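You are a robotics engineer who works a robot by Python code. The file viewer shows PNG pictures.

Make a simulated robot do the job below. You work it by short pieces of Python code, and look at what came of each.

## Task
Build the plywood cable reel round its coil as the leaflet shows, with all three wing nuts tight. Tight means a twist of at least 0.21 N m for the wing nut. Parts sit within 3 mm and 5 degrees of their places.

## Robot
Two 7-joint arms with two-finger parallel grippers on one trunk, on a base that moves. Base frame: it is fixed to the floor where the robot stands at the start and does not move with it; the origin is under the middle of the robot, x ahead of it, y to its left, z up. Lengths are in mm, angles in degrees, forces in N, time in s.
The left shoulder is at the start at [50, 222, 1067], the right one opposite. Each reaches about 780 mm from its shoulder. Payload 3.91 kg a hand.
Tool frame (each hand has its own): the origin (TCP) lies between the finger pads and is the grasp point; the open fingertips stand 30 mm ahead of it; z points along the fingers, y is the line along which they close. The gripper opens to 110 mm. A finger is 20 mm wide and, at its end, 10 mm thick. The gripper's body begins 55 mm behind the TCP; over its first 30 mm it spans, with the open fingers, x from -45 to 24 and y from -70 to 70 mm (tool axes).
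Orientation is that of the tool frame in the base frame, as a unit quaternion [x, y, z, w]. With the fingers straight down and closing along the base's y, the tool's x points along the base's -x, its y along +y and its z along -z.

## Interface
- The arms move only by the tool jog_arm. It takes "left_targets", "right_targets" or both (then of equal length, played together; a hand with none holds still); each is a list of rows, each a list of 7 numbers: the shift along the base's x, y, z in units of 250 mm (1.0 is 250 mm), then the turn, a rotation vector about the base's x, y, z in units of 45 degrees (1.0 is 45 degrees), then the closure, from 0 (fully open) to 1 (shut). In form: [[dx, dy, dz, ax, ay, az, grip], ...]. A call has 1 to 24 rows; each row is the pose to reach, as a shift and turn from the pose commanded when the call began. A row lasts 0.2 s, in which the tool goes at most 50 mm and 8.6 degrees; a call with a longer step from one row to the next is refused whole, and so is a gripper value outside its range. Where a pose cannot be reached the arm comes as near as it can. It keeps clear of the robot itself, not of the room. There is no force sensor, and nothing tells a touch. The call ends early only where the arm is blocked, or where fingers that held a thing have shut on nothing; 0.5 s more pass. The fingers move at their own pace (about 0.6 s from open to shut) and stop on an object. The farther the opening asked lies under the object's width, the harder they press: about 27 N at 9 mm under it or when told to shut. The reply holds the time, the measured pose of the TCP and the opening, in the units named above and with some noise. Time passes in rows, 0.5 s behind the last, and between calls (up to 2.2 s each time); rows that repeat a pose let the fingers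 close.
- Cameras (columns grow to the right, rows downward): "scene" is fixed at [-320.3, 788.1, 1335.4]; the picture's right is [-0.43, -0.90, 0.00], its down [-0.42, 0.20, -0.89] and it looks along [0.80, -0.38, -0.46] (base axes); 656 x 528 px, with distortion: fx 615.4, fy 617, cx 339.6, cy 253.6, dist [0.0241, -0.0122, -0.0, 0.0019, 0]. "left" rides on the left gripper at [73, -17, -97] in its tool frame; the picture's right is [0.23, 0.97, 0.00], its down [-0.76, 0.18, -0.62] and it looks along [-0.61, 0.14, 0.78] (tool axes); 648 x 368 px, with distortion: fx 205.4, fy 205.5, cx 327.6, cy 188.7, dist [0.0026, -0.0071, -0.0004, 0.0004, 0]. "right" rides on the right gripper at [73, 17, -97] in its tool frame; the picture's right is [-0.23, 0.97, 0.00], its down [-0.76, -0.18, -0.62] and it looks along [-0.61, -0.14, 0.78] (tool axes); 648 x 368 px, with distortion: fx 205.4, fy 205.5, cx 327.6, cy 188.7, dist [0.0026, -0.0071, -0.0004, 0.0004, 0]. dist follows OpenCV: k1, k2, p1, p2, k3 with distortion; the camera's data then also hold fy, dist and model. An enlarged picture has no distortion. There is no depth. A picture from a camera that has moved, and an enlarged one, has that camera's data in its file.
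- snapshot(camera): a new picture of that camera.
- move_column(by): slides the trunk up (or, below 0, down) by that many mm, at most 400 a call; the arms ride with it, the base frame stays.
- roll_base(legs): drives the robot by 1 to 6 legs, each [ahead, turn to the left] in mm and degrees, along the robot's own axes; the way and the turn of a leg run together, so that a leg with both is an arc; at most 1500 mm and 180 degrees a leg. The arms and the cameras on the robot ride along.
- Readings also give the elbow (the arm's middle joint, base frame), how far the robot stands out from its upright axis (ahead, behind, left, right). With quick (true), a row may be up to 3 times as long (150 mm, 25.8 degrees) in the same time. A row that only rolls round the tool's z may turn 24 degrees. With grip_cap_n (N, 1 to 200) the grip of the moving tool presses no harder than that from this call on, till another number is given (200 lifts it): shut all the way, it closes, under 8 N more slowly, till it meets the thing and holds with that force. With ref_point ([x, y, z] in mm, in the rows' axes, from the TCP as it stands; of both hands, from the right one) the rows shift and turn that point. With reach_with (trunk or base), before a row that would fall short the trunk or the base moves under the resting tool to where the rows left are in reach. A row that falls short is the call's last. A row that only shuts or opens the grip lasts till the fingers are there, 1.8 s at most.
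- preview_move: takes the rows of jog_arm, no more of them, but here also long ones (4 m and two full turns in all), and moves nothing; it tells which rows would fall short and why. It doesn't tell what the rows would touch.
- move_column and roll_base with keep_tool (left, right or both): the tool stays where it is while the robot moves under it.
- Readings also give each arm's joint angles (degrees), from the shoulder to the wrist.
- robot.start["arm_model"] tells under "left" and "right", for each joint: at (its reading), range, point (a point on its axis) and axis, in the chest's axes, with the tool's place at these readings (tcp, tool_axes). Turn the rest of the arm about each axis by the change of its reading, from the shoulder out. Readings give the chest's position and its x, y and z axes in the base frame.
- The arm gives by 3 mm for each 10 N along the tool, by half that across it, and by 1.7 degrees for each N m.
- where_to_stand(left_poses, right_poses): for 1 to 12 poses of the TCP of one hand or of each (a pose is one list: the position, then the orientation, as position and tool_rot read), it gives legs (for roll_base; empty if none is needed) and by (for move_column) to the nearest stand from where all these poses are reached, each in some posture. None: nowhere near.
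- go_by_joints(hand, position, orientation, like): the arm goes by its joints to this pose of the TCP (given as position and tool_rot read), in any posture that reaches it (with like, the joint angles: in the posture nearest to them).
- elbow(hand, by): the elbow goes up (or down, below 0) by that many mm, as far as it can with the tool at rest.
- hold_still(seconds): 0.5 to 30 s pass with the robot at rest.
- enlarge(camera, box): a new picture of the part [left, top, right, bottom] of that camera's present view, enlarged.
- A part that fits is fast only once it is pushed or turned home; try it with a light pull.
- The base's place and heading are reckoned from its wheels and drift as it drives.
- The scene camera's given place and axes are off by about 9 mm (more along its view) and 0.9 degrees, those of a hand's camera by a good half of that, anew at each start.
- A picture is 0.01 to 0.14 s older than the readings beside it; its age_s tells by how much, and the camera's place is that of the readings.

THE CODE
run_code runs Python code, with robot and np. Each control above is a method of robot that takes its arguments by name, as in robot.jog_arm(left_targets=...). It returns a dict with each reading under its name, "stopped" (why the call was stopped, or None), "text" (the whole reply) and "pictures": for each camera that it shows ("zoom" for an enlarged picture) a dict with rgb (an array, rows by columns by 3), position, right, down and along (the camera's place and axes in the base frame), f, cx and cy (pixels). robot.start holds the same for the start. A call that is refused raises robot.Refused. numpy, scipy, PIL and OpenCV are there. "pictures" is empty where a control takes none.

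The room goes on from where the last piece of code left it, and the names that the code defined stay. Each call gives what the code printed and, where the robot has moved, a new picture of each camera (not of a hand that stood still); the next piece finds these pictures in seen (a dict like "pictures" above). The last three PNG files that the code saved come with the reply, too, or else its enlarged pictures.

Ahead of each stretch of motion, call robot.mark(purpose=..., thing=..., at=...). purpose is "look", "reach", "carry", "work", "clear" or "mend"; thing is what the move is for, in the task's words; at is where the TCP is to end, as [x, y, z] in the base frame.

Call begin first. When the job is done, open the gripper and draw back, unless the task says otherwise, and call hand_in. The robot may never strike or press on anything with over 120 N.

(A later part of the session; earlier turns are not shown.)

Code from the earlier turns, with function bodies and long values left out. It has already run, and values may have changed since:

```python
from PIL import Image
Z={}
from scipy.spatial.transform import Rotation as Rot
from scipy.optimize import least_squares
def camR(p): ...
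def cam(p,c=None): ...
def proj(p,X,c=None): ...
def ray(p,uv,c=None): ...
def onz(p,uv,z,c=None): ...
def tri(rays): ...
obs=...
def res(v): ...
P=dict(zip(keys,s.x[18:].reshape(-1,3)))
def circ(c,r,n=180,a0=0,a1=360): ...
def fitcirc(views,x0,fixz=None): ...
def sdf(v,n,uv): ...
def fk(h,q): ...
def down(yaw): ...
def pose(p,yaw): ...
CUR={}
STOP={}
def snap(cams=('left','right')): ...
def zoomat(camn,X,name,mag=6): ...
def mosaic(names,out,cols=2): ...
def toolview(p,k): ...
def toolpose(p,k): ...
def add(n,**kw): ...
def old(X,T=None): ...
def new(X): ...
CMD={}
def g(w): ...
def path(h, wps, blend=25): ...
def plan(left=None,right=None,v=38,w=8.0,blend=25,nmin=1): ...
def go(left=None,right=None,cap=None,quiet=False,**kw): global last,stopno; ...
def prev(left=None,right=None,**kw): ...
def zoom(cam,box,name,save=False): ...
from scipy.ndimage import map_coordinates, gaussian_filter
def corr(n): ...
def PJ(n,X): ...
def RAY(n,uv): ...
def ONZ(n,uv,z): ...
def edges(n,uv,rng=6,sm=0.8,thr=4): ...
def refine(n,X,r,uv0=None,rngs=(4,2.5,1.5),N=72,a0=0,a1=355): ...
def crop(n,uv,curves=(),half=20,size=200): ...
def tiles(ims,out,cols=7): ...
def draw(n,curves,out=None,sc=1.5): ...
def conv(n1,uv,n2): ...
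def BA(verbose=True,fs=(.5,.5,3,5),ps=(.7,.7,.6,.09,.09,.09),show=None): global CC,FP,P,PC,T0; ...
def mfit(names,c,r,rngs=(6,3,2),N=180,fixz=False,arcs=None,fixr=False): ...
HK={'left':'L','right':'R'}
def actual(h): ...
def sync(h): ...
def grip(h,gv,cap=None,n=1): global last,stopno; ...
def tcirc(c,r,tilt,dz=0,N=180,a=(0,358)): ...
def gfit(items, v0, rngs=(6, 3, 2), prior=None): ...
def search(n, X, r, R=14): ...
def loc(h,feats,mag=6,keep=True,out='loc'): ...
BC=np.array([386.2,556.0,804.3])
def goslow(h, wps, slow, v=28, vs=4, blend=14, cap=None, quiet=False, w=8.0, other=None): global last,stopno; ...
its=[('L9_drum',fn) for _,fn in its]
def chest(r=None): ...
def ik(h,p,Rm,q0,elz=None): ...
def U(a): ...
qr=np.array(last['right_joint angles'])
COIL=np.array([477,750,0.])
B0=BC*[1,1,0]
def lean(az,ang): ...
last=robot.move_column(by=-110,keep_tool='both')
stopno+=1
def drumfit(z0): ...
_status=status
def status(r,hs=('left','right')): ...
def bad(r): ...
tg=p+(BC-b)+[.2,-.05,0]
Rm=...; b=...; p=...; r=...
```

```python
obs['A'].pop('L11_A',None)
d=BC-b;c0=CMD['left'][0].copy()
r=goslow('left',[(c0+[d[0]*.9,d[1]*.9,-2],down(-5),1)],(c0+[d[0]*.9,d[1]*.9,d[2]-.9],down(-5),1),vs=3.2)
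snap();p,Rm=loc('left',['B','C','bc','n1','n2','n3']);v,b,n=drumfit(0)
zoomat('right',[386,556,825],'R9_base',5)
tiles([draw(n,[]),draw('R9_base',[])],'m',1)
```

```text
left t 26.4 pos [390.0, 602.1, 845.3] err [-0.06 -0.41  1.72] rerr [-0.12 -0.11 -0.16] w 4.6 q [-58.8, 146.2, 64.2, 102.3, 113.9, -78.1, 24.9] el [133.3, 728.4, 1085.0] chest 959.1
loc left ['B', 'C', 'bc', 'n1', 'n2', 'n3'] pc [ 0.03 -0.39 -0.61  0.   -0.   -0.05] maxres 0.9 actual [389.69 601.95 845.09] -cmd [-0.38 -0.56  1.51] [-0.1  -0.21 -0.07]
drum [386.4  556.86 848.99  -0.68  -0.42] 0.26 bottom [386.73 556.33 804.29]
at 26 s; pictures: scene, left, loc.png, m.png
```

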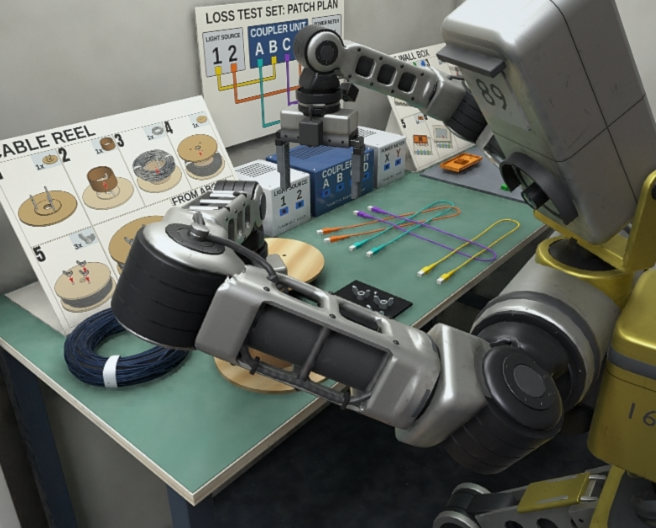

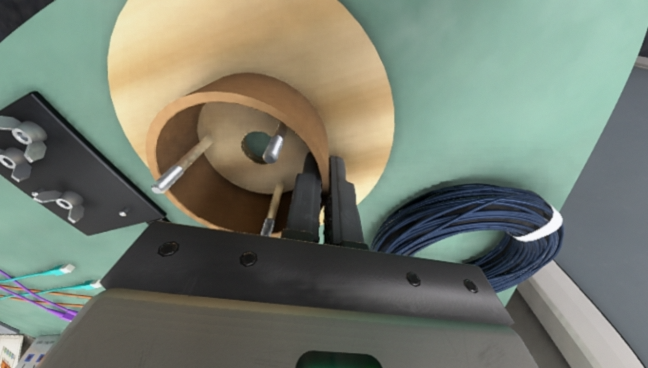

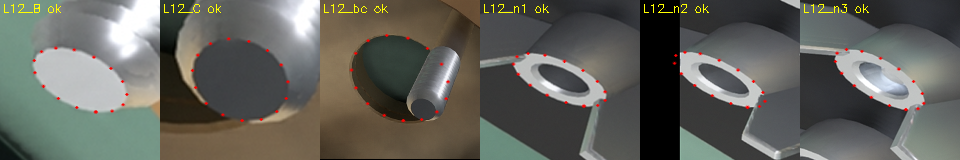

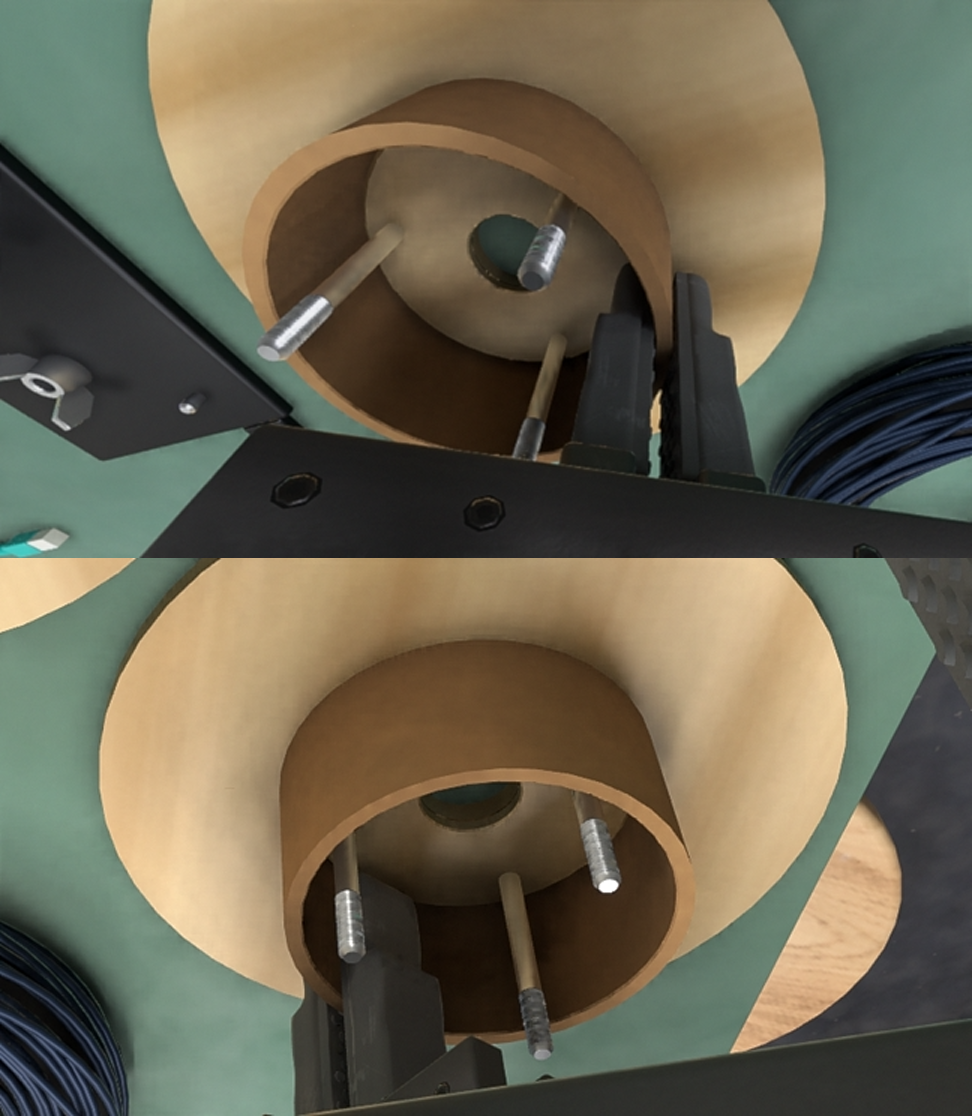

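```python
obs['bc'].pop('L12_bc',None);obs['n2'].pop('L12_n2',None)
def sil(n,v,side,N=180):
    # silhouette of a ring with superelliptic section: v=cx,cy,R,a,b,zc,e
    a=np.radians(np.linspace(0,358,N));u=np.stack([np.cos(a),np.sin(a),0*a],1);t,_=RAY(n,[0,0])
    th=np.linspace(-np.pi/2+.001,np.pi/2-.001,400);e=v[6]
    rr=side*v[3]*np.abs(np.cos(th))**(2/e);zz=v[4]*np.sign(th)*np.abs(np.sin(th))**(2/e)
    cr=((t-[v[0],v[1],0])*u).sum(1)
    ang=np.arctan2(v[2]+rr[None]-cr[:,None],t[2]-v[5]-zz[None]);j=(ang*side).argmax(1)
    return np.array([v[0],v[1],v[5]])+u*(v[2]+rr[j])[:,None]+np.outer(zz[j],[0,0,1])
def coilpts(n,v,side,rng=14):
    im=gaussian_filter(Z[n]['rgb'].astype(float),(1,1,0));gr=(im[...,1]-im[...,2])/(im.sum(-1)+30)
    isg=(gr>0.0)&(im[...,1]>im[...,0]+4);isb=(im[...,2]>=im[...,1])&(im.sum(-1)<330)
    uv=PJ(n,sil(n,v,side));tg=np.gradient(uv,axis=0);tg/=np.linalg.norm(tg,axis=1,keepdims=True);nr=np.stack([tg[:,1],-tg[:,0]],1)
    c=PJ(n,[v[0],v[1],v[5]]);nr*=np.sign(((uv-c)*nr).sum(1))[:,None]*side
    s=np.arange(-rng,rng+.1,.5);Q=uv[:,None]+nr[:,None]*s[None,:,None]
    G=map_coordinates(isg*1.,[Q[...,1],Q[...,0]],order=1);Bm=map_coordinates(isb*1.,[Q[...,1],Q[...,0]],order=1)
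    sc=np.cumsum(Bm,1)+np.cumsum(G[:,::-1],1)[:,::-1];j=sc.argmax(1);ok=(sc.max(1)>.85*len(s))&(j>3)&(j<len(s)-4)
    return uv+nr*s[j][:,None],nr,ok
v=np.array([477,750,69,18.4,18.3,816.6,2.5]);VW=['L8_coil','R1_coil','s_coil']
for it in range(3):
    E={(n,sd):coilpts(n,v,sd) for n in VW for sd in(1,-1)}
    s=least_squares(lambda v:np.concatenate([((PJ(n,sil(n,v,sd))-e[0])*e[1]).sum(1)[e[2]] for (n,sd),e in E.items()]+[[(v[5]-v[4]-798.3)*3]]),v,loss='soft_l1',diff_step=1e-3);v=s.x
    print(v,np.median(np.abs(s.fun)))
CV=v
ims=[draw(n,[sil(n,v,1),sil(n,v,-1)],sc=1.2) for n in VW];tiles(ims[:2],'m',2);Image.fromarray(ims[2]).save('m2.png')
```

```text
[477.47 750.96  68.77  18.42  17.97 815.22   2.61] 0.9296741715180042
[477.48 750.98  68.76  18.45  17.92 815.2    2.6 ] 0.9976584684829822
[477.49 751.    68.77  18.44  17.94 815.2    2.6 ] 0.991022450741486
at 26 s; pictures: m.png, m2.png
```

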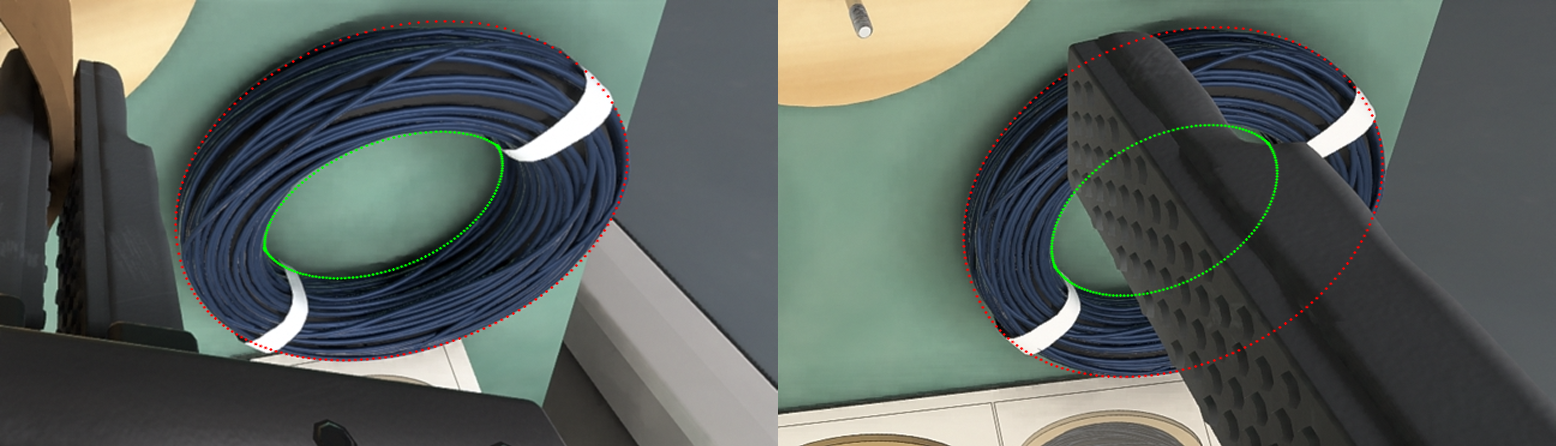

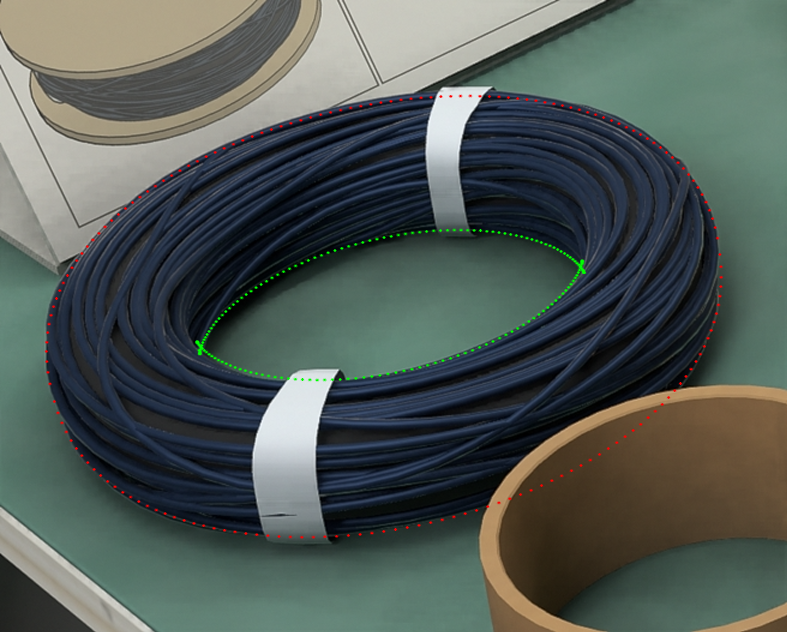

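```python
COIL=np.array([477.5,751,0.]);cg=COIL+68.6*U(180)
c0=CMD['left'][0].copy()
WP=[([c0[0],c0[1],915],down(-5),g(60)),([400,690,915],down(60),g(60)),(cg+[0,0,882],down(90),g(60))]
r=prev(left=WP,blend=12,w=8.5)
if 'every row' in r['text']:
    robot.mark(purpose='clear',thing='drum',at=[float(c0[0]),float(c0[1]),915])
    grip('left',g(60))
    robot.mark(purpose='reach',thing='coil',at=[float(cg[0]),float(cg[1]),842])
    r=go(left=WP,blend=12,w=8.5)
    snap(('left','right','scene'))
    loc('right',['A','B','C','h1','h2','h3','n1','n2'])
    zoomat('right',[386,556,835],'R14_base',5);zoomat('left',[470,750,820],'L14_coil',1.7)
    print(mfit(['R14_base'],[386.2,556,849],47.85,fixr=True,rngs=(4,2)),mfit(['R14_base'],[386.2,556,848.5],43.6,fixz=True,rngs=(4,2)))
    tiles([draw('L14_coil',[sil('L14_coil',CV,1),sil('L14_coil',CV,-1)]),draw('R14_base',[])],'m',1)
```

```text
14 rows: every row is in reach
left t 27.2 pos [390.0, 602.4, 845.0] err [-0.06 -0.11  1.42] rerr [-0.11  0.   -0.16] w 60.2 q [-58.9, 146.3, 64.1, 102.2, 113.9, -78.1, 24.9] el [136.8, 726.3, 1083.4] chest 959.1
left t 30.4 pos [409.1, 749.1, 882.7] err [ 0.2 -1.9  0.7] rerr [-0.08 -0.08  0.16] w 60.2 q [-54.7, 145.1, 52.5, 75.6, 121.4, -83.5, 89.4] el [120.2, 729.4, 1091.9] chest 956.8
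loc right ['A', 'B', 'C', 'h1', 'h2', 'h3', 'n1', 'n2'] pc [ 0.91 -1.35  0.29 -0.04  0.12  0.02] maxres 1.5 actual [536.89 423.5  999.42] -cmd [-0.03  0.    0.23] [-0.01  0.15 -0.14]
(array([386.86, 556.71, 849.25]), np.float64(47.85), 0.03, 177) (array([386.68, 556.93, 848.5 ]), np.float64(43.64), 0.07, 175)
at 30 s; pictures: scene, left, loc.png, m.png
```

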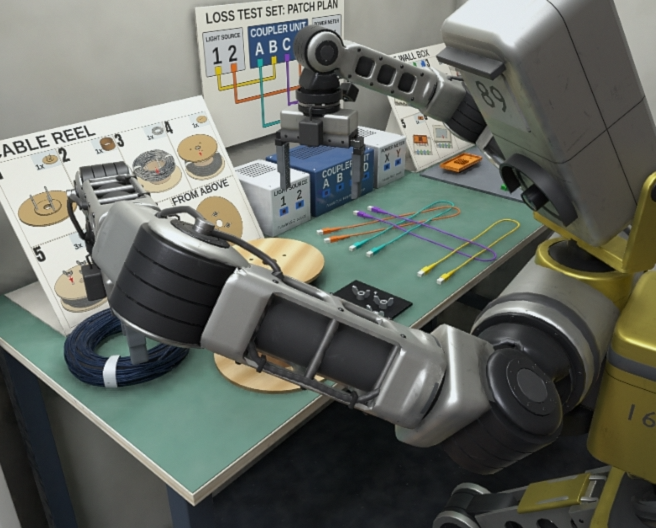

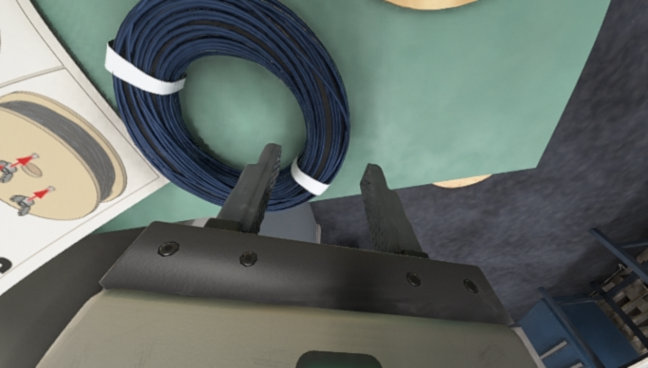

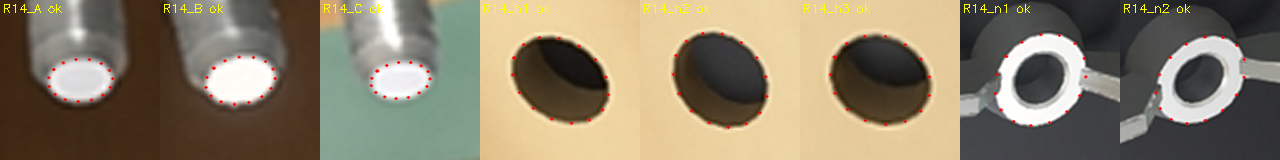

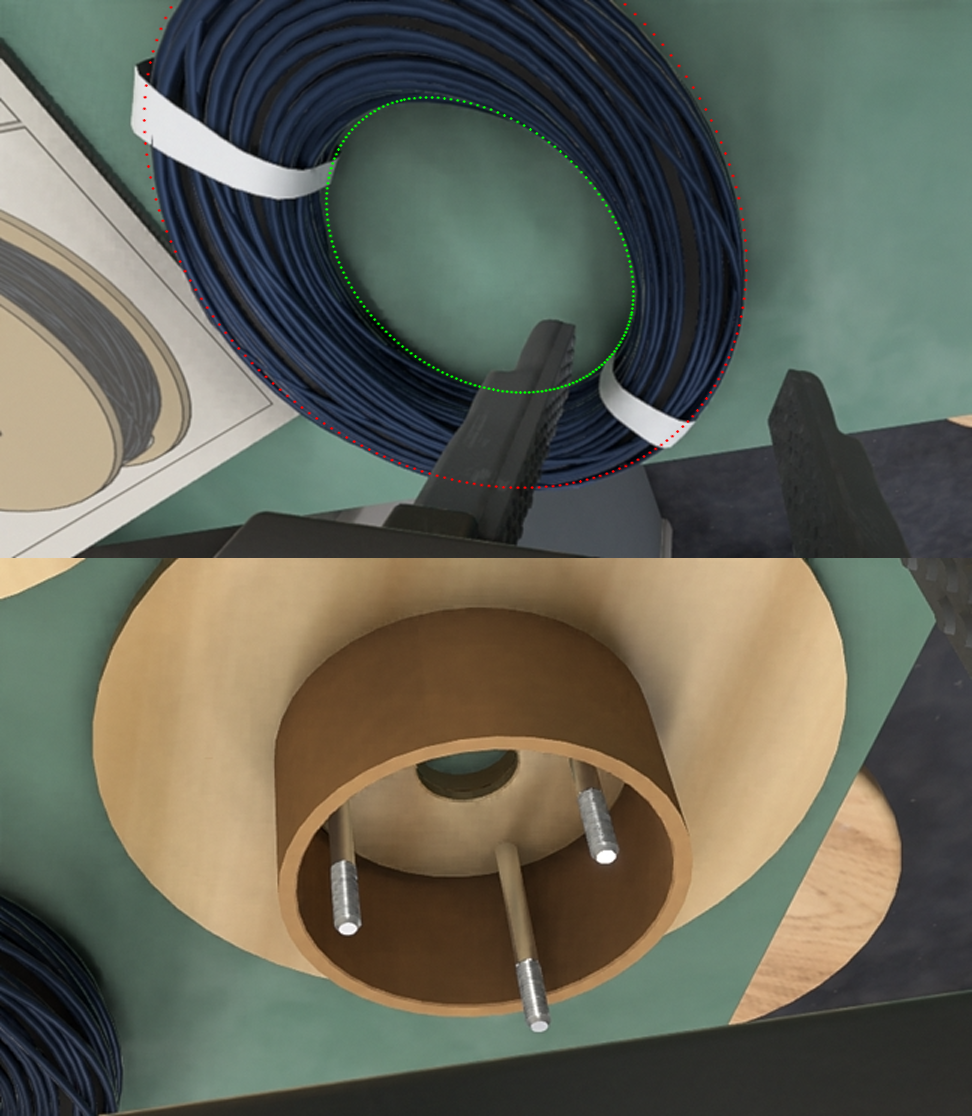

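```python
print(actual('left')[0]-CMD['left'][0])
CMD['left'][0]=CMD['left'][0]+[-.2,-1,.7]
go(left=[(cg+[0,0,841.5],down(90),g(60))],v=20)
r=grip('left',1,cap=200)
if 30<r['left_width']<42:
    pg=np.array([386.8,556.8,0])+68.6*U(105)
    robot.mark(purpose='carry',thing='coil',at=[float(pg[0]),float(pg[1]),881])
    r=go(left=[(cg+[0,0,862],down(90),1)],v=10)
    snap(('left','right','scene'))
    zoomat('left',[470,750,840],'L17_coil',1.3);zoomat('right',[477,750,835],'R17_coil',5)
    v=CV.copy();v[5]+=20.5
    tiles([draw(n,[sil(n,v,1),sil(n,v,-1)]) for n in('L17_coil','R17_coil')],'m',1)
```

```text
[ 1.25 -0.85  0.75]
left t 31.5 pos [409.4, 751.3, 842.2] err [0.5 0.3 0.7] rerr [-0.   -0.16  0.  ] w 60.2 q [-58.0, 144.4, 50.8, 78.0, 119.5, -78.2, 90.2] el [126.0, 733.7, 1076.7] chest 956.8
left t 32.4 pos [409.2, 751.1, 841.9] err [0.3 0.1 0.4] rerr [-0.   -0.16  0.  ] w 33.4 q [-58.0, 144.3, 50.7, 78.1, 119.5, -78.2, 90.3] el [126.0, 733.7, 1076.7] chest 956.8
left t 33.3 pos [409.8, 752.5, 862.1] err [0.9 1.5 0.1] rerr [0.   0.32 0.16] w 33.1 q [-56.4, 145.1, 51.2, 76.4, 120.7, -81.2, 89.4] el [126.5, 733.5, 1087.0] chest 956.8
at 33 s; pictures: scene, left, m.png
```

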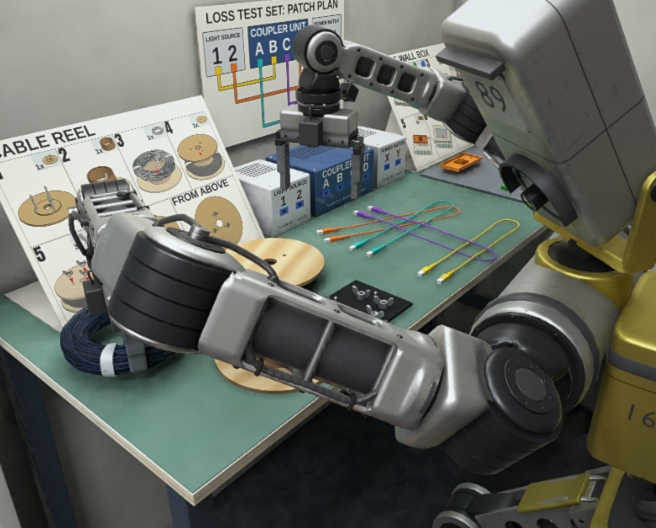

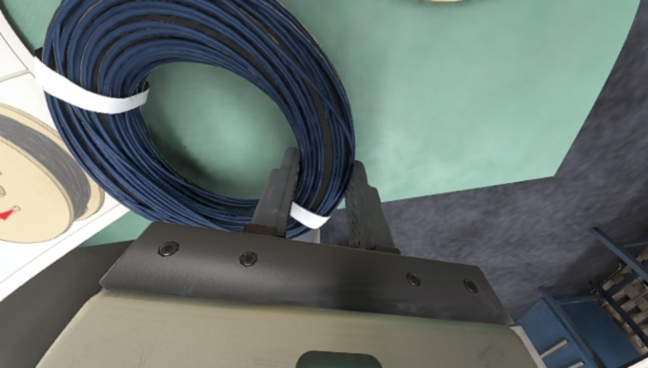

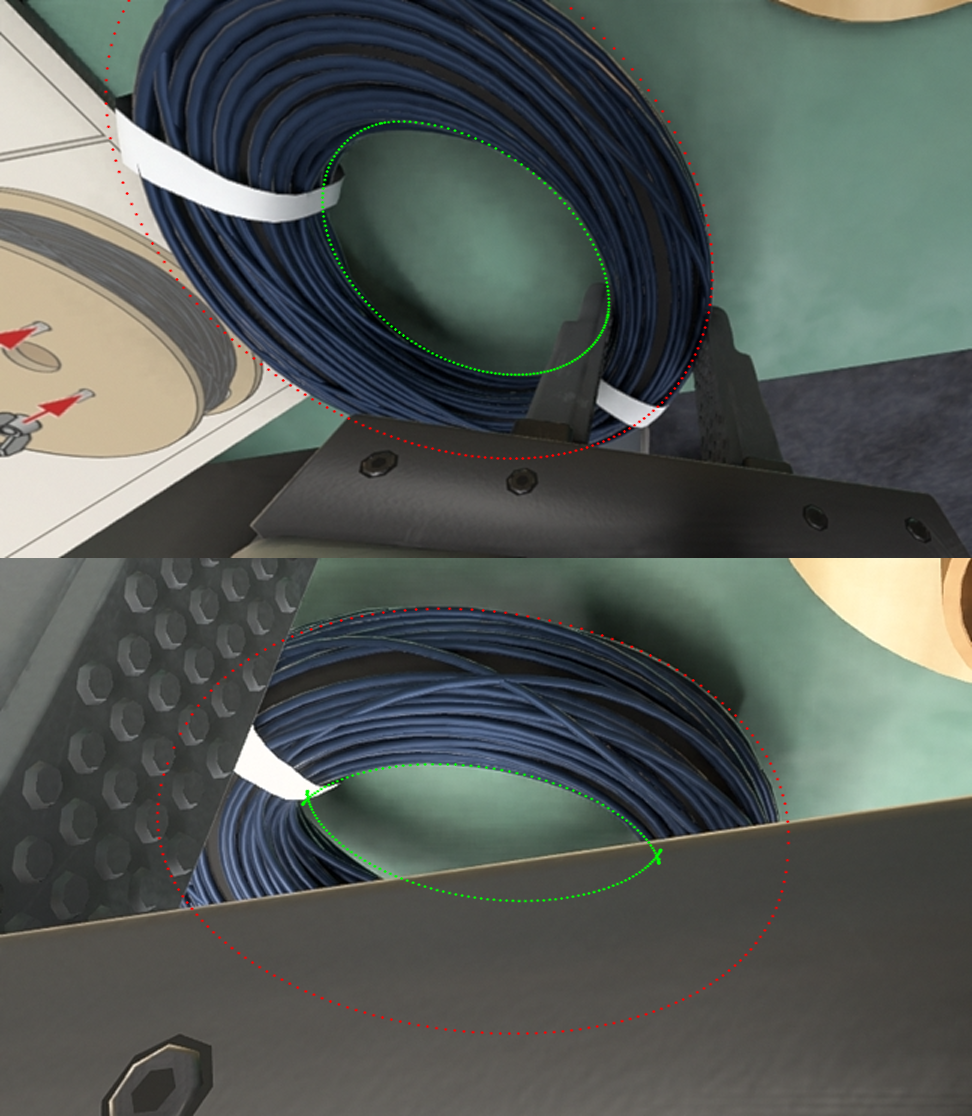

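```python
def sil2(n,w,side,N=180,shape=None):
    # w = centre xyz, tilt x,y
    R_,a_,b_,e=shape or (CV[2],CV[3],CV[4],CV[6]);Tm=Rot.from_rotvec([w[3],w[4],0],degrees=True)
    a=np.radians(np.linspace(0,358,N));u=np.stack([np.cos(a),np.sin(a),0*a],1);t=Tm.inv().apply(RAY(n,[0,0])[0]-w[:3])
    th=np.linspace(-np.pi/2+.001,np.pi/2-.001,400)
    rr=side*a_*np.abs(np.cos(th))**(2/e);zz=b_*np.sign(th)*np.abs(np.sin(th))**(2/e)
    ang=np.arctan2(R_+rr[None]-(t*u).sum(1)[:,None],t[2]-zz[None]);j=(ang*side).argmax(1)
    return w[:3]+Tm.apply(u*(R_+rr[j])[:,None]+np.outer(zz[j],[0,0,1]))
def coilpts2(n,w,side,rng=14):
    im=gaussian_filter(Z[n]['rgb'].astype(float),(1,1,0))
    isg=(im[...,1]>im[...,2]+1)&((im[...,1]>im[...,0]+6)|(im[...,0]>im[...,2]+18)|(im.sum(-1)>450));isb=(im[...,2]>=im[...,1])&(im.sum(-1)<330)
    uv=PJ(n,sil2(n,w,side));tg=np.gradient(uv,axis=0);tg/=np.linalg.norm(tg,axis=1,keepdims=True);nr=np.stack([tg[:,1],-tg[:,0]],1)
    c=PJ(n,w[:3]);nr*=np.sign(((uv-c)*nr).sum(1))[:,None]*side
    s=np.arange(-rng,rng+.1,.5);Q=uv[:,None]+nr[:,None]*s[None,:,None]
    G=map_coordinates(isg*1.,[Q[...,1],Q[...,0]],order=1);Bm=map_coordinates(isb*1.,[Q[...,1],Q[...,0]],order=1)
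    sc=np.cumsum(Bm,1)+np.cumsum(G[:,::-1],1)[:,::-1];j=sc.argmax(1);ok=(sc.max(1)>.85*len(s))&(j>3)&(j<len(s)-4)
    return uv+nr*s[j][:,None],nr,ok
def coilfit(VW,w):
    w=np.array(w,float)
    for rng in (22,14,10):
        E={(n,sd):coilpts2(n,w,sd,rng) for n in VW for sd in(1,-1)};w0=w.copy()
        s=least_squares(lambda d:np.concatenate([((PJ(n,sil2(n,w0+d-10,sd))-e[0])*e[1]).sum(1)[e[2]] for (n,sd),e in E.items()]),np.full(5,10.),loss='soft_l1',diff_step=1e-2);w=w0+s.x-10
    print('coil',w,np.median(np.abs(s.fun)),len(s.fun));return w
zoom('scene',[50,275,200,395],'s17_coil')
coilfit(['L14_coil','s_coil'],[*CV[:2],CV[5],0,0])
w=coilfit(['L17_coil','R17_coil','s17_coil'],[*CV[:2],CV[5]+17,0,2.5])
tiles([draw(n,[sil2(n,w,1),sil2(n,w,-1)],sc=1) for n in('L17_coil','R17_coil')],'m',2);draw('s17_coil',[sil2('s17_coil',w,1)],'m2',1)
```

```text
coil [477.07 751.52 816.14  -0.33  -0.49] 1.4617571405935754 487
coil [477.27 752.94 834.58  -0.07   0.75] 1.1818519043540716 424
at 33 s; pictures: m.png, m2.png
```

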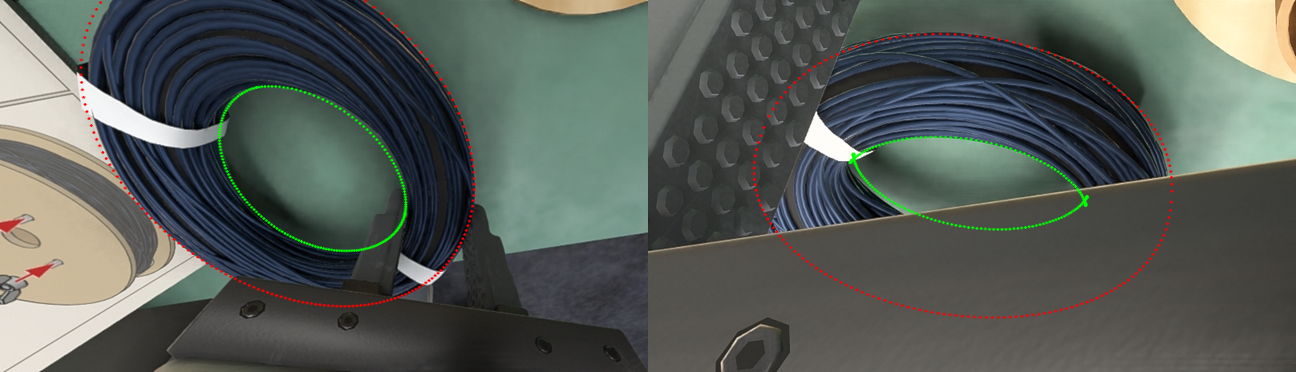

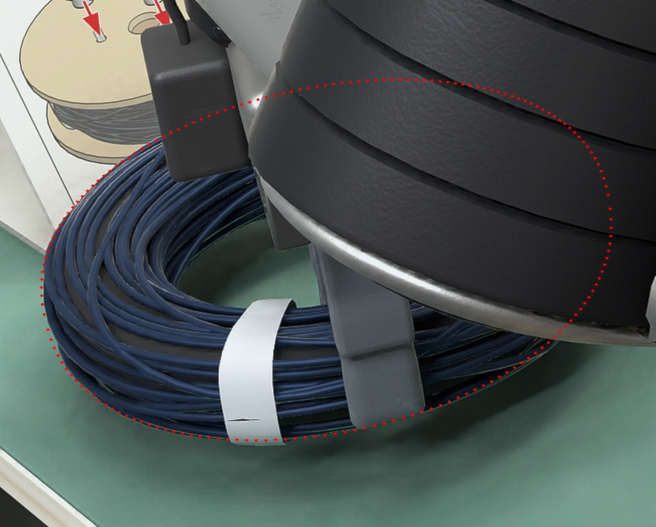

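```python
WP=[(cg+[-4,-12,926],down(80),1),(pg+[0,0,926],down(15),1),(pg+[0,0,904],down(15),1)]
r=prev(left=WP,v=24,w=7,blend=10)
if 'every row' in r['text']:
    r=go(left=WP,v=24,w=7,blend=10)
    snap(('left','right','scene'))
    loc('left',['A','B','C','n1','n2','n3'],out='loc');loc('right',['h1','h2','h3','n1','n2'],out=None,keep=False)
    nl,nr_,ns=f'L{stopno}_coil',f'R{stopno}_coil',f's{stopno}_coil'
    zoomat('left',[386,556,875],nl,1.3);zoomat('right',[386,556,865],nr_,3.5);zoom('scene',[195,250,365,400],ns)
    w=coilfit([nl,nr_],[386.8,556.8,877,0.7,0.2])
    tiles([draw(n,[sil2(n,w,1),sil2(n,w,-1),circ([386.8,556.8,849.2],47.85,60)],sc=1.5) for n in(nl,nr_)],'m',1)
```

```text
14 rows: every row is in reach
left t 36.6 pos [369.8, 625.5, 902.9] err [ 0.75  2.44 -1.1 ] rerr [-0.21 -0.14  0.17] w 33.1 q [-51.5, 141.7, 65.5, 101.0, 119.1, -86.0, 40.3] el [100.3, 733.3, 1102.2] chest 955.1
loc left ['A', 'B', 'C', 'n1', 'n2', 'n3'] pc [ 0.36 -1.02  0.7  -0.    0.04  0.01] maxres 1.1 actual [369.33 624.76 902.3 ] -cmd [ 0.29  1.7  -1.7 ] [-0.11 -0.12  0.33]
loc right ['h1', 'h2', 'h3', 'n1', 'n2'] pc [ 1.09 -0.9   0.47  0.06  0.08  0.  ] maxres 1.2 actual [536.72 423.86 999.33] -cmd [-0.2   0.36  0.13] [-0.09  0.07 -0.15]
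coil [388.32 559.03 876.92   0.59  -0.97] 0.8673300037148198 338
at 37 s; pictures: scene, left, loc.png, m.png
```

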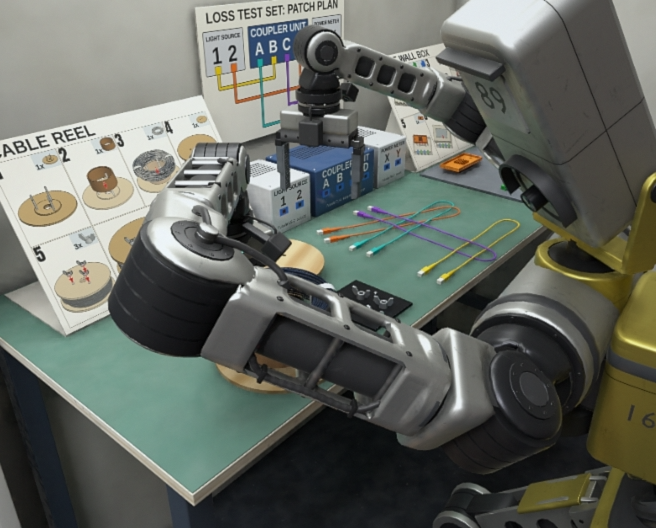

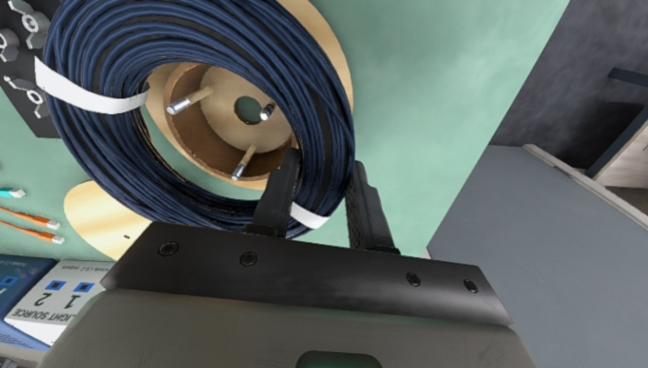

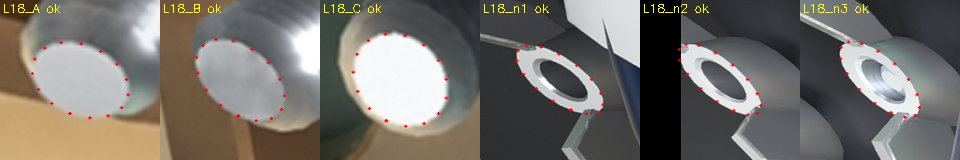

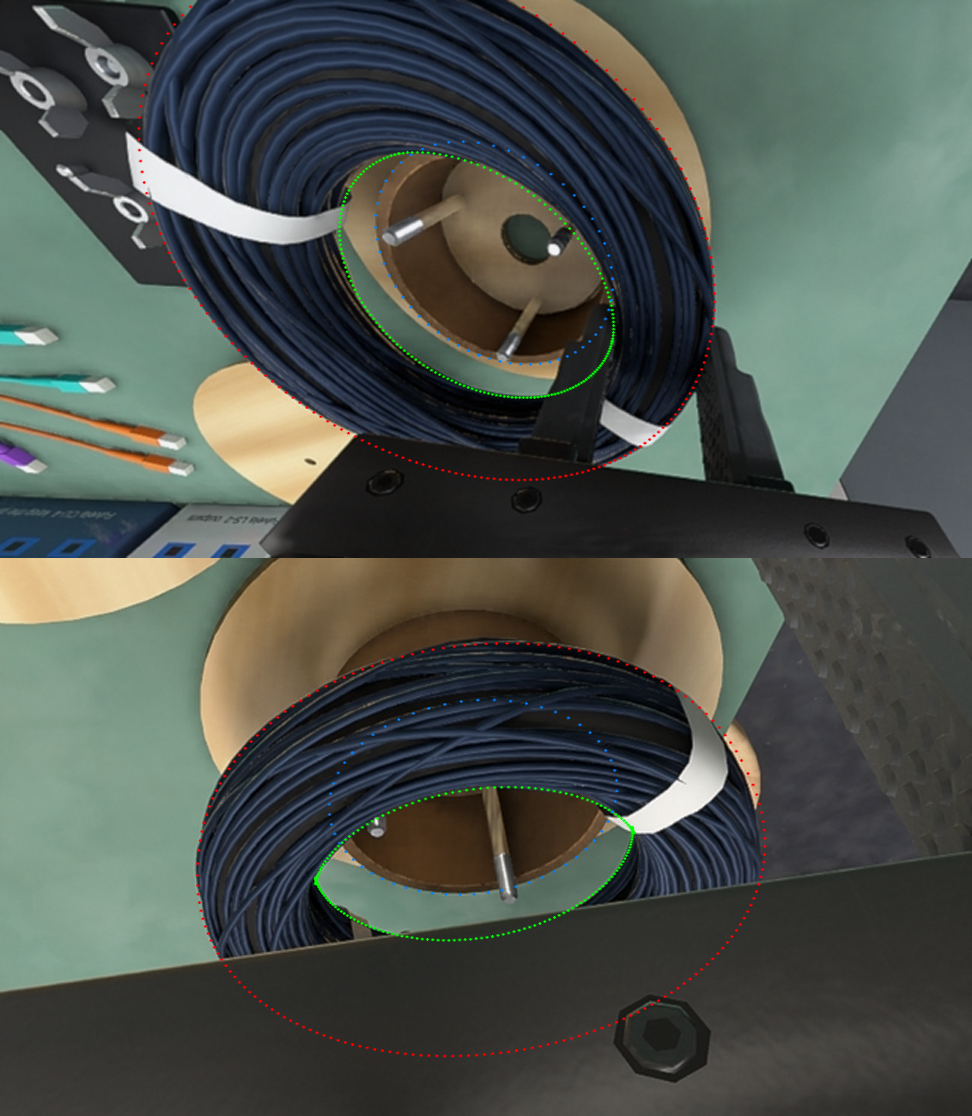

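```python
obs['n2'].pop('L18_n2',None)
c0=CMD['left'][0].copy()
r=goslow('left',[(c0+[-1.1,-2,-6],down(15),1)],(c0+[-1.1,-2,-21.8],down(15),1),vs=5.5)
snap(('left','right','scene'))
loc('left',['A','B','C'],out='loc',keep=False);loc('right',['h1','h2','h3','n1','n2','A','B','C'],out=None,keep=False)
nl,nr_=f'L{stopno}_coil',f'R{stopno}_coil'
zoomat('left',[386,556,855],nl,1.3);zoomat('right',[386,556,845],nr_,3.5)
w=coilfit([nl,nr_],[386.8,556.8,855,0.7,0.2])
tiles([draw(n,[circ([386.8,556.8,849.2],47.85,60)],sc=1.5) for n in(nl,nr_)],'m',1)
```

```text
left t 37.8 pos [368.9, 622.8, 881.8] err [ 0.95  1.74 -0.4 ] rerr [-0.13  0.1  -0.18] w 33.1 q [-53.1, 141.7, 64.1, 102.9, 117.6, -83.3, 40.9] el [104.2, 733.6, 1094.9] chest 955.1
loc left ['A', 'B', 'C'] pc [ 0.64  0.17  0.4  -0.04  0.02 -0.01] maxres 0.7 actual [368.74 622.4  881.38] -cmd [ 0.8   1.34 -0.82] [-0.23  0.23 -0.14]
loc right ['h1', 'h2', 'h3', 'n1', 'n2', 'B', 'C'] pc [ 0.88 -1.26  0.35 -0.02  0.12  0.02] maxres 1.4 actual [536.95 423.74 999.3 ] -cmd [0.03 0.24 0.1 ] [-0.05  0.15 -0.14]
coil [387.09 556.27 856.93   1.07  -0.25] 0.9007212317204882 374
at 38 s; pictures: scene, left, loc.png, m.png
```

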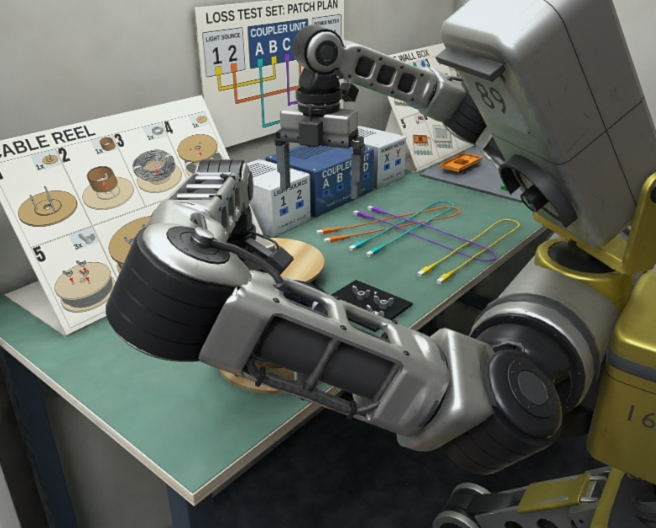

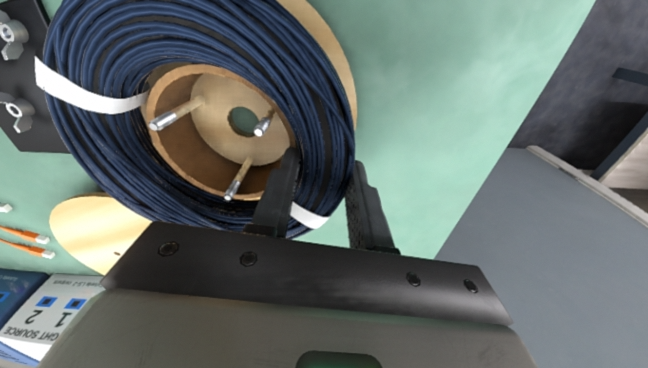

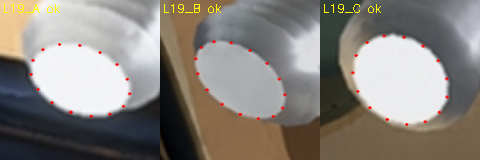

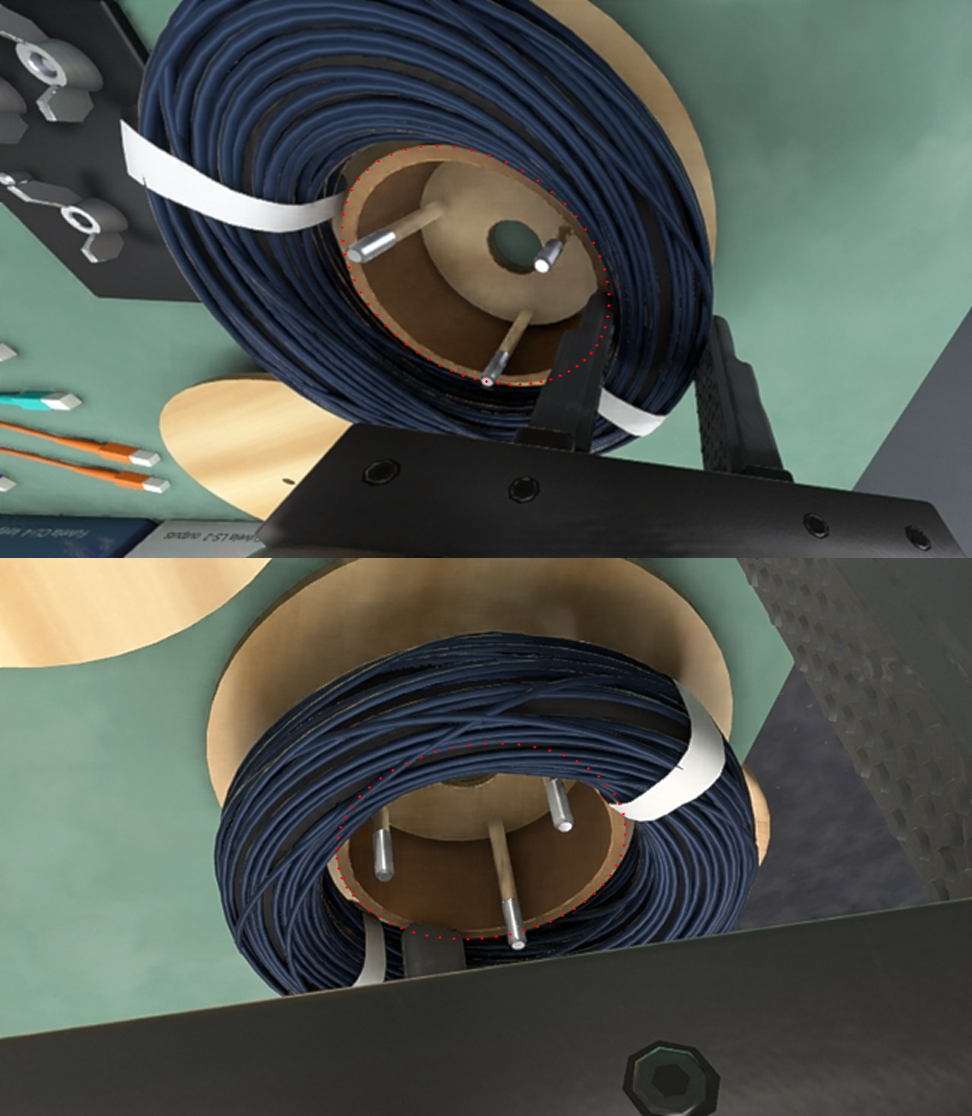

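```python
robot.mark(purpose='clear',thing='coil',at=[float(pg[0]),float(pg[1]),915])
grip('left',g(62))
snap(('left','right','scene'))
loc('right',['h1','h2','h3','hc','n1','n2'],out=None,keep=False)
nl,nr_=f'L{stopno}_coil',f'R{stopno}_coil'
zoomat('left',[386,556,835],nl,1.3);zoomat('right',[386,556,835],nr_,4)
for k in 'ABC':
    n='R_tmp'+k;zoomat('right',P[k],n,6);print(k,refine(n,P[k],2,search(n,P[k],2,12),rngs=(2.5,1.5))[1]-P[k])
loc('left',['A','B','C'],out=None,keep=False)
print(mfit([nl,nr_],[386.8,556.8,849.2],47.85,rngs=(4,2)))
w=coilfit([nl,nr_],[386.8,556.8,822,0,0])
tiles([draw(n,[circ([386.8,556.8,849.2],47.85,60),circ(BC,94.75,60)],sc=1.5) for n in(nl,nr_)],'m',1)
```

```text
left t 38.3 pos [369.1, 622.8, 882.2] err [1.15 1.74 0.  ] rerr [-0.13  0.1  -0.18] w 62.3 q [-53.0, 141.8, 64.1, 102.8, 117.6, -83.3, 41.0] el [104.2, 733.6, 1094.9] chest 955.2
loc right ['h1', 'h2', 'h3', 'n1', 'n2'] pc [ 1.11 -0.88  0.38  0.06  0.08  0.01] maxres 1.2 actual [536.55 423.83 999.4 ] -cmd [-0.37  0.33  0.2 ] [-0.08  0.06 -0.14]
A [ 0.42 -0.17  0.  ]
B [ 0.18 -0.01  0.  ]
C [ 0.6  -0.15  0.  ]
loc left ['B', 'C'] pc [ 0.41 -0.1   0.29  0.    0.04 -0.1 ] maxres 0.9 actual [368.69 622.13 881.65] -cmd [ 0.75  1.07 -0.55] [-0.19  0.21 -0.07]
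(array([386.89, 556.94, 848.94]), np.float64(47.95), 0.27, 327)
coil [385.82 558.05 822.23   0.4   -0.19] 0.8471131431966721 311
at 38 s; pictures: scene, left, m.png
```

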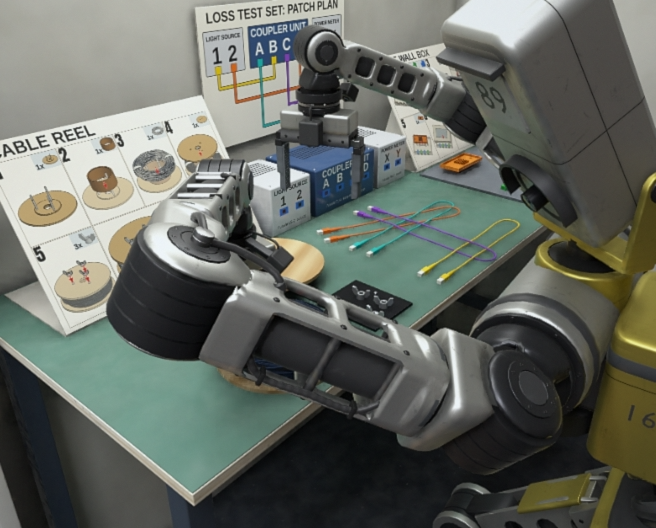

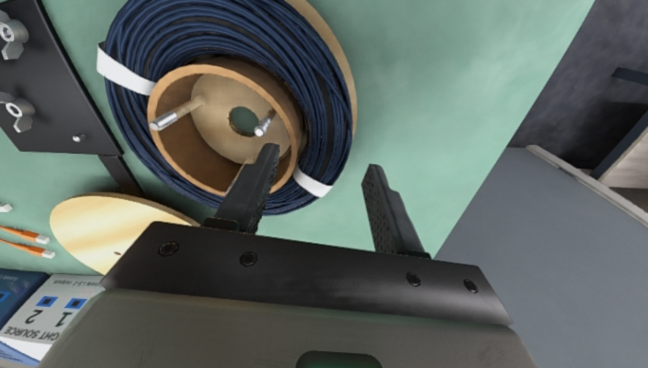

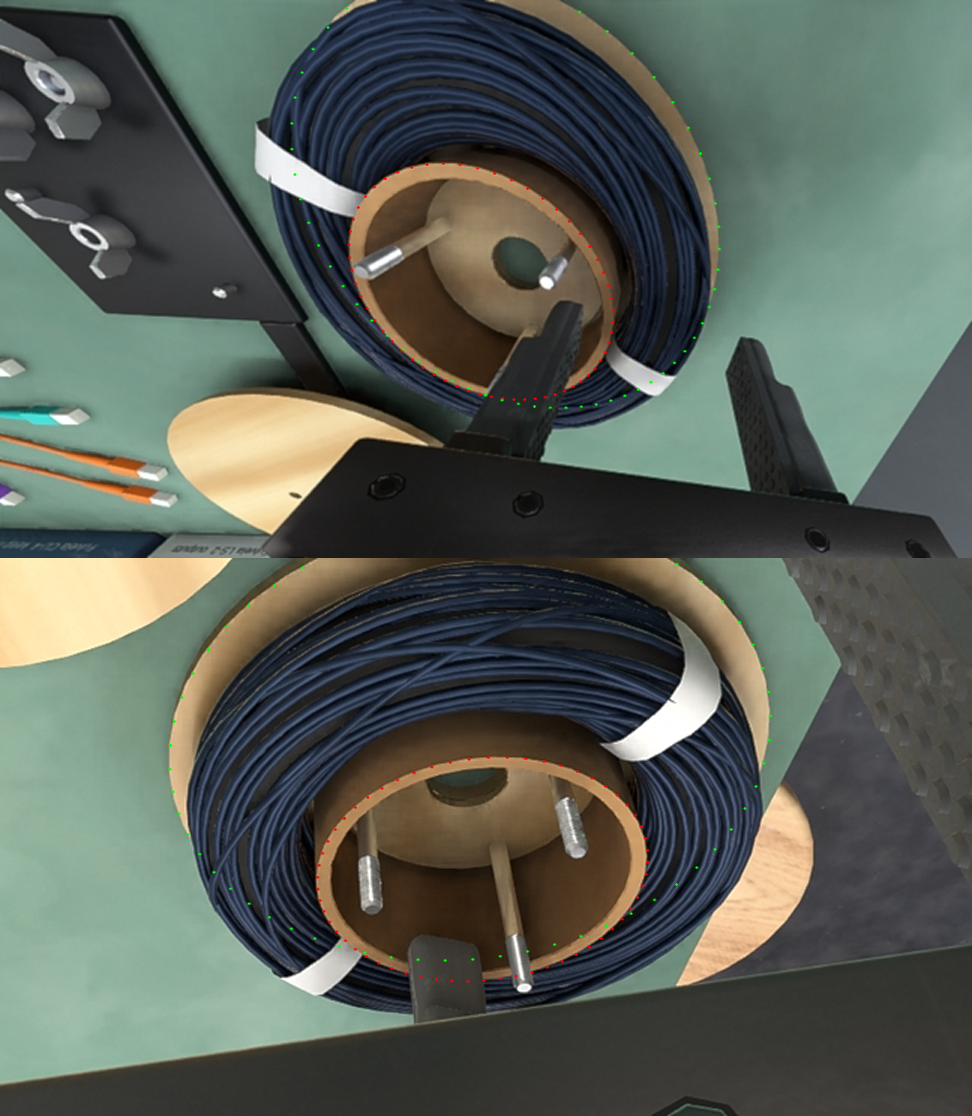

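```python
def coilflat(VW,c,z,sides=(1,-1)):
    w=np.array([c[0],c[1],z,0,0.]);sh=np.array([CV[2],CV[3],CV[4],CV[6]])
    for rng in (14,10):
        E={(n,sd):coilpts2(n,w,sd,rng) for n in VW for sd in sides};w0=w.copy()
        s=least_squares(lambda d:np.concatenate([((PJ(n,sil2(n,w0+[d[0]-10,d[1]-10,0,0,0],sd,shape=tuple(sh+[d[2]-10,d[3]-10,0,0])))-e[0])*e[1]).sum(1)[e[2]] for (n,sd),e in E.items()]+[d[2:]-10]),np.full(4,10.),loss='soft_l1',diff_step=1e-2);w[:2]=w0[:2]+s.x[:2]-10
    print(VW,w[:2],w[:2]-np.array(c[:2]),s.x[2:]-10,round(np.median(np.abs(s.fun)),2),len(s.fun));return w
Z['Lf']=CUR['left'];STOP['Lf']=stopno
for z in (821.3,822.3):
    for vw in([nl],[nr_],[nl,nr_]): coilflat(vw,BC,z)
for z in (815.3,816.3):
    for vw in(['s_coil'],['L8_coil'],['R1_coil'],['L_coil' if False else 'L14_coil']): coilflat(vw,COIL,z)
```

```text
['L20_coil'] [386.2  557.98] [0.   1.98] [ 1.32 -1.37] 0.5 142
['R20_coil'] [385.09 558.82] [-1.11  2.82] [0.13 0.17] 0.77 174
['L20_coil', 'R20_coil'] [385.68 558.2 ] [-0.52  2.2 ] [-0.29  0.27] 1.05 316
['L20_coil'] [385.59 558.21] [-0.61  2.21] [ 0.93 -1.59] 0.59 143
['R20_coil'] [385.81 558.06] [-0.39  2.06] [-0.12  0.07] 0.8 174
['L20_coil', 'R20_coil'] [385.89 558.13] [-0.31  2.13] [-0.21 -0.08] 0.72 313
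['s_coil'] [477.98 751.15] [0.48 0.15] [0.16 0.47] 1.72 278
['L8_coil'] [477.16 750.58] [-0.34 -0.42] [-0.19 -0.18] 0.55 310
['R1_coil'] [477.13 751.51] [-0.37  0.51] [ 0.38 -0.51] 0.7 169
['L14_coil'] [477.62 752.78] [0.12 1.78] [ 0.57 -0.45] 0.97 222
['s_coil'] [476.48 751.23] [-1.02  0.23] [0.04 0.41] 1.6 279
['L8_coil'] [476.29 749.79] [-1.21 -1.21] [-0.53 -0.3 ] 0.58 310
['R1_coil'] [476.66 750.75] [-0.84 -0.25] [ 0.22 -0.57] 0.66 167
['L14_coil'] [477.29 752.25] [-0.21  1.25] [ 0.12 -0.58] 0.89 219
at 38 s; pictures: none, as the robot has not moved
```

```python
c0=CMD['left'][0].copy();gv=g(62);u=U(105)
t1=c0+[0,0,-35]-8*u;t2=c0+[0,0,-35]-13.3*u
robot.mark(purpose='work',thing='coil',at=list(map(float,t2)))
out,_=plan(left=[(t1,down(15),gv),(t2,down(15),gv)],v=14);r=robot.preview_move(**out);print(r['text'])
def studs(h,ks='ABC'):
    o={}
    for k in ks:
        n=HK[h]+'_tmp'+k;zoomat(h,P[k],n,6);sc=np.linalg.norm(PJ(n,circ(P[k],1,8))-PJ(n,P[k]),axis=1).max()
        u=refine(n,P[k],2,search(n,P[k],2,int(4*sc)),rngs=(2.5,1.5));o[k]=u[1];print(h,k,u[1]-P[k],round(u[2],2),round(u[3],2))
    return o
if 'every row' in r['text']:
    r=goslow('left',[(t1,down(15),gv)],(t2,down(15),gv),v=18,vs=1.8)
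    snap(('left','right','scene'))
    loc('right',['h1','h2','h3','hc','n1','n2'],out=None,keep=False);studs('right')
    nl,nr_=f'L{stopno}_coil',f'R{stopno}_coil'
    loc('left',['A','B','C','n1','n3'],out=None,keep=False)
    zoomat('left',[386,556,835],nl,1.2);zoomat('right',[386,556,835],nr_,4)
    for vw in([nl],[nr_],[nl,nr_]): coilflat(vw,BC,822.3)
    tiles([draw(n,[circ([386.8,556.8,849.2],47.85,60),circ(BC,94.75,60)],sc=1) for n in(nl,nr_)],'m',2)
```

```text
every row is in reach
left t 39.7 pos [372.1, 609.8, 845.7] err [ 0.71  1.58 -1.5 ] rerr [-0.13  0.1  -0.18] w 62.8 q [-56.7, 143.0, 63.1, 105.6, 114.3, -78.7, 44.6] el [114.5, 736.1, 1085.5] chest 956.2
loc right ['h1', 'h2', 'h3', 'n1', 'n2'] pc [ 1.12 -0.89  0.45  0.06  0.08  0.01] maxres 1.2 actual [536.52 423.84 999.44] -cmd [-0.41  0.34  0.24] [-0.09  0.06 -0.14]
right A [ 0.4  -0.12  0.  ] 1.98 0.05
right B [0.23 0.01 0.  ] 2.05 0.01
right C [ 0.51 -0.19  0.  ] 2.01 0.17
loc left ['B', 'C'] pc [-1.22 -1.19 -0.22  0.03 -0.02 -0.11] maxres 1.4 actual [371.44 608.77 845.39] -cmd [ 0.05  0.55 -1.81] [-0.21  0.19 -0.01]
['L21_coil'] [386.51 557.76] [0.31 1.76] [ 1.66 -1.87] 0.7 74
['R21_coil'] [385.98 557.41] [-0.22  1.41] [-0.11  0.05] 0.88 163
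['L21_coil', 'R21_coil'] [386.12 557.59] [-0.08  1.59] [-0.12 -0.17] 0.88 233
at 40 s; pictures: scene, left, m.png
```

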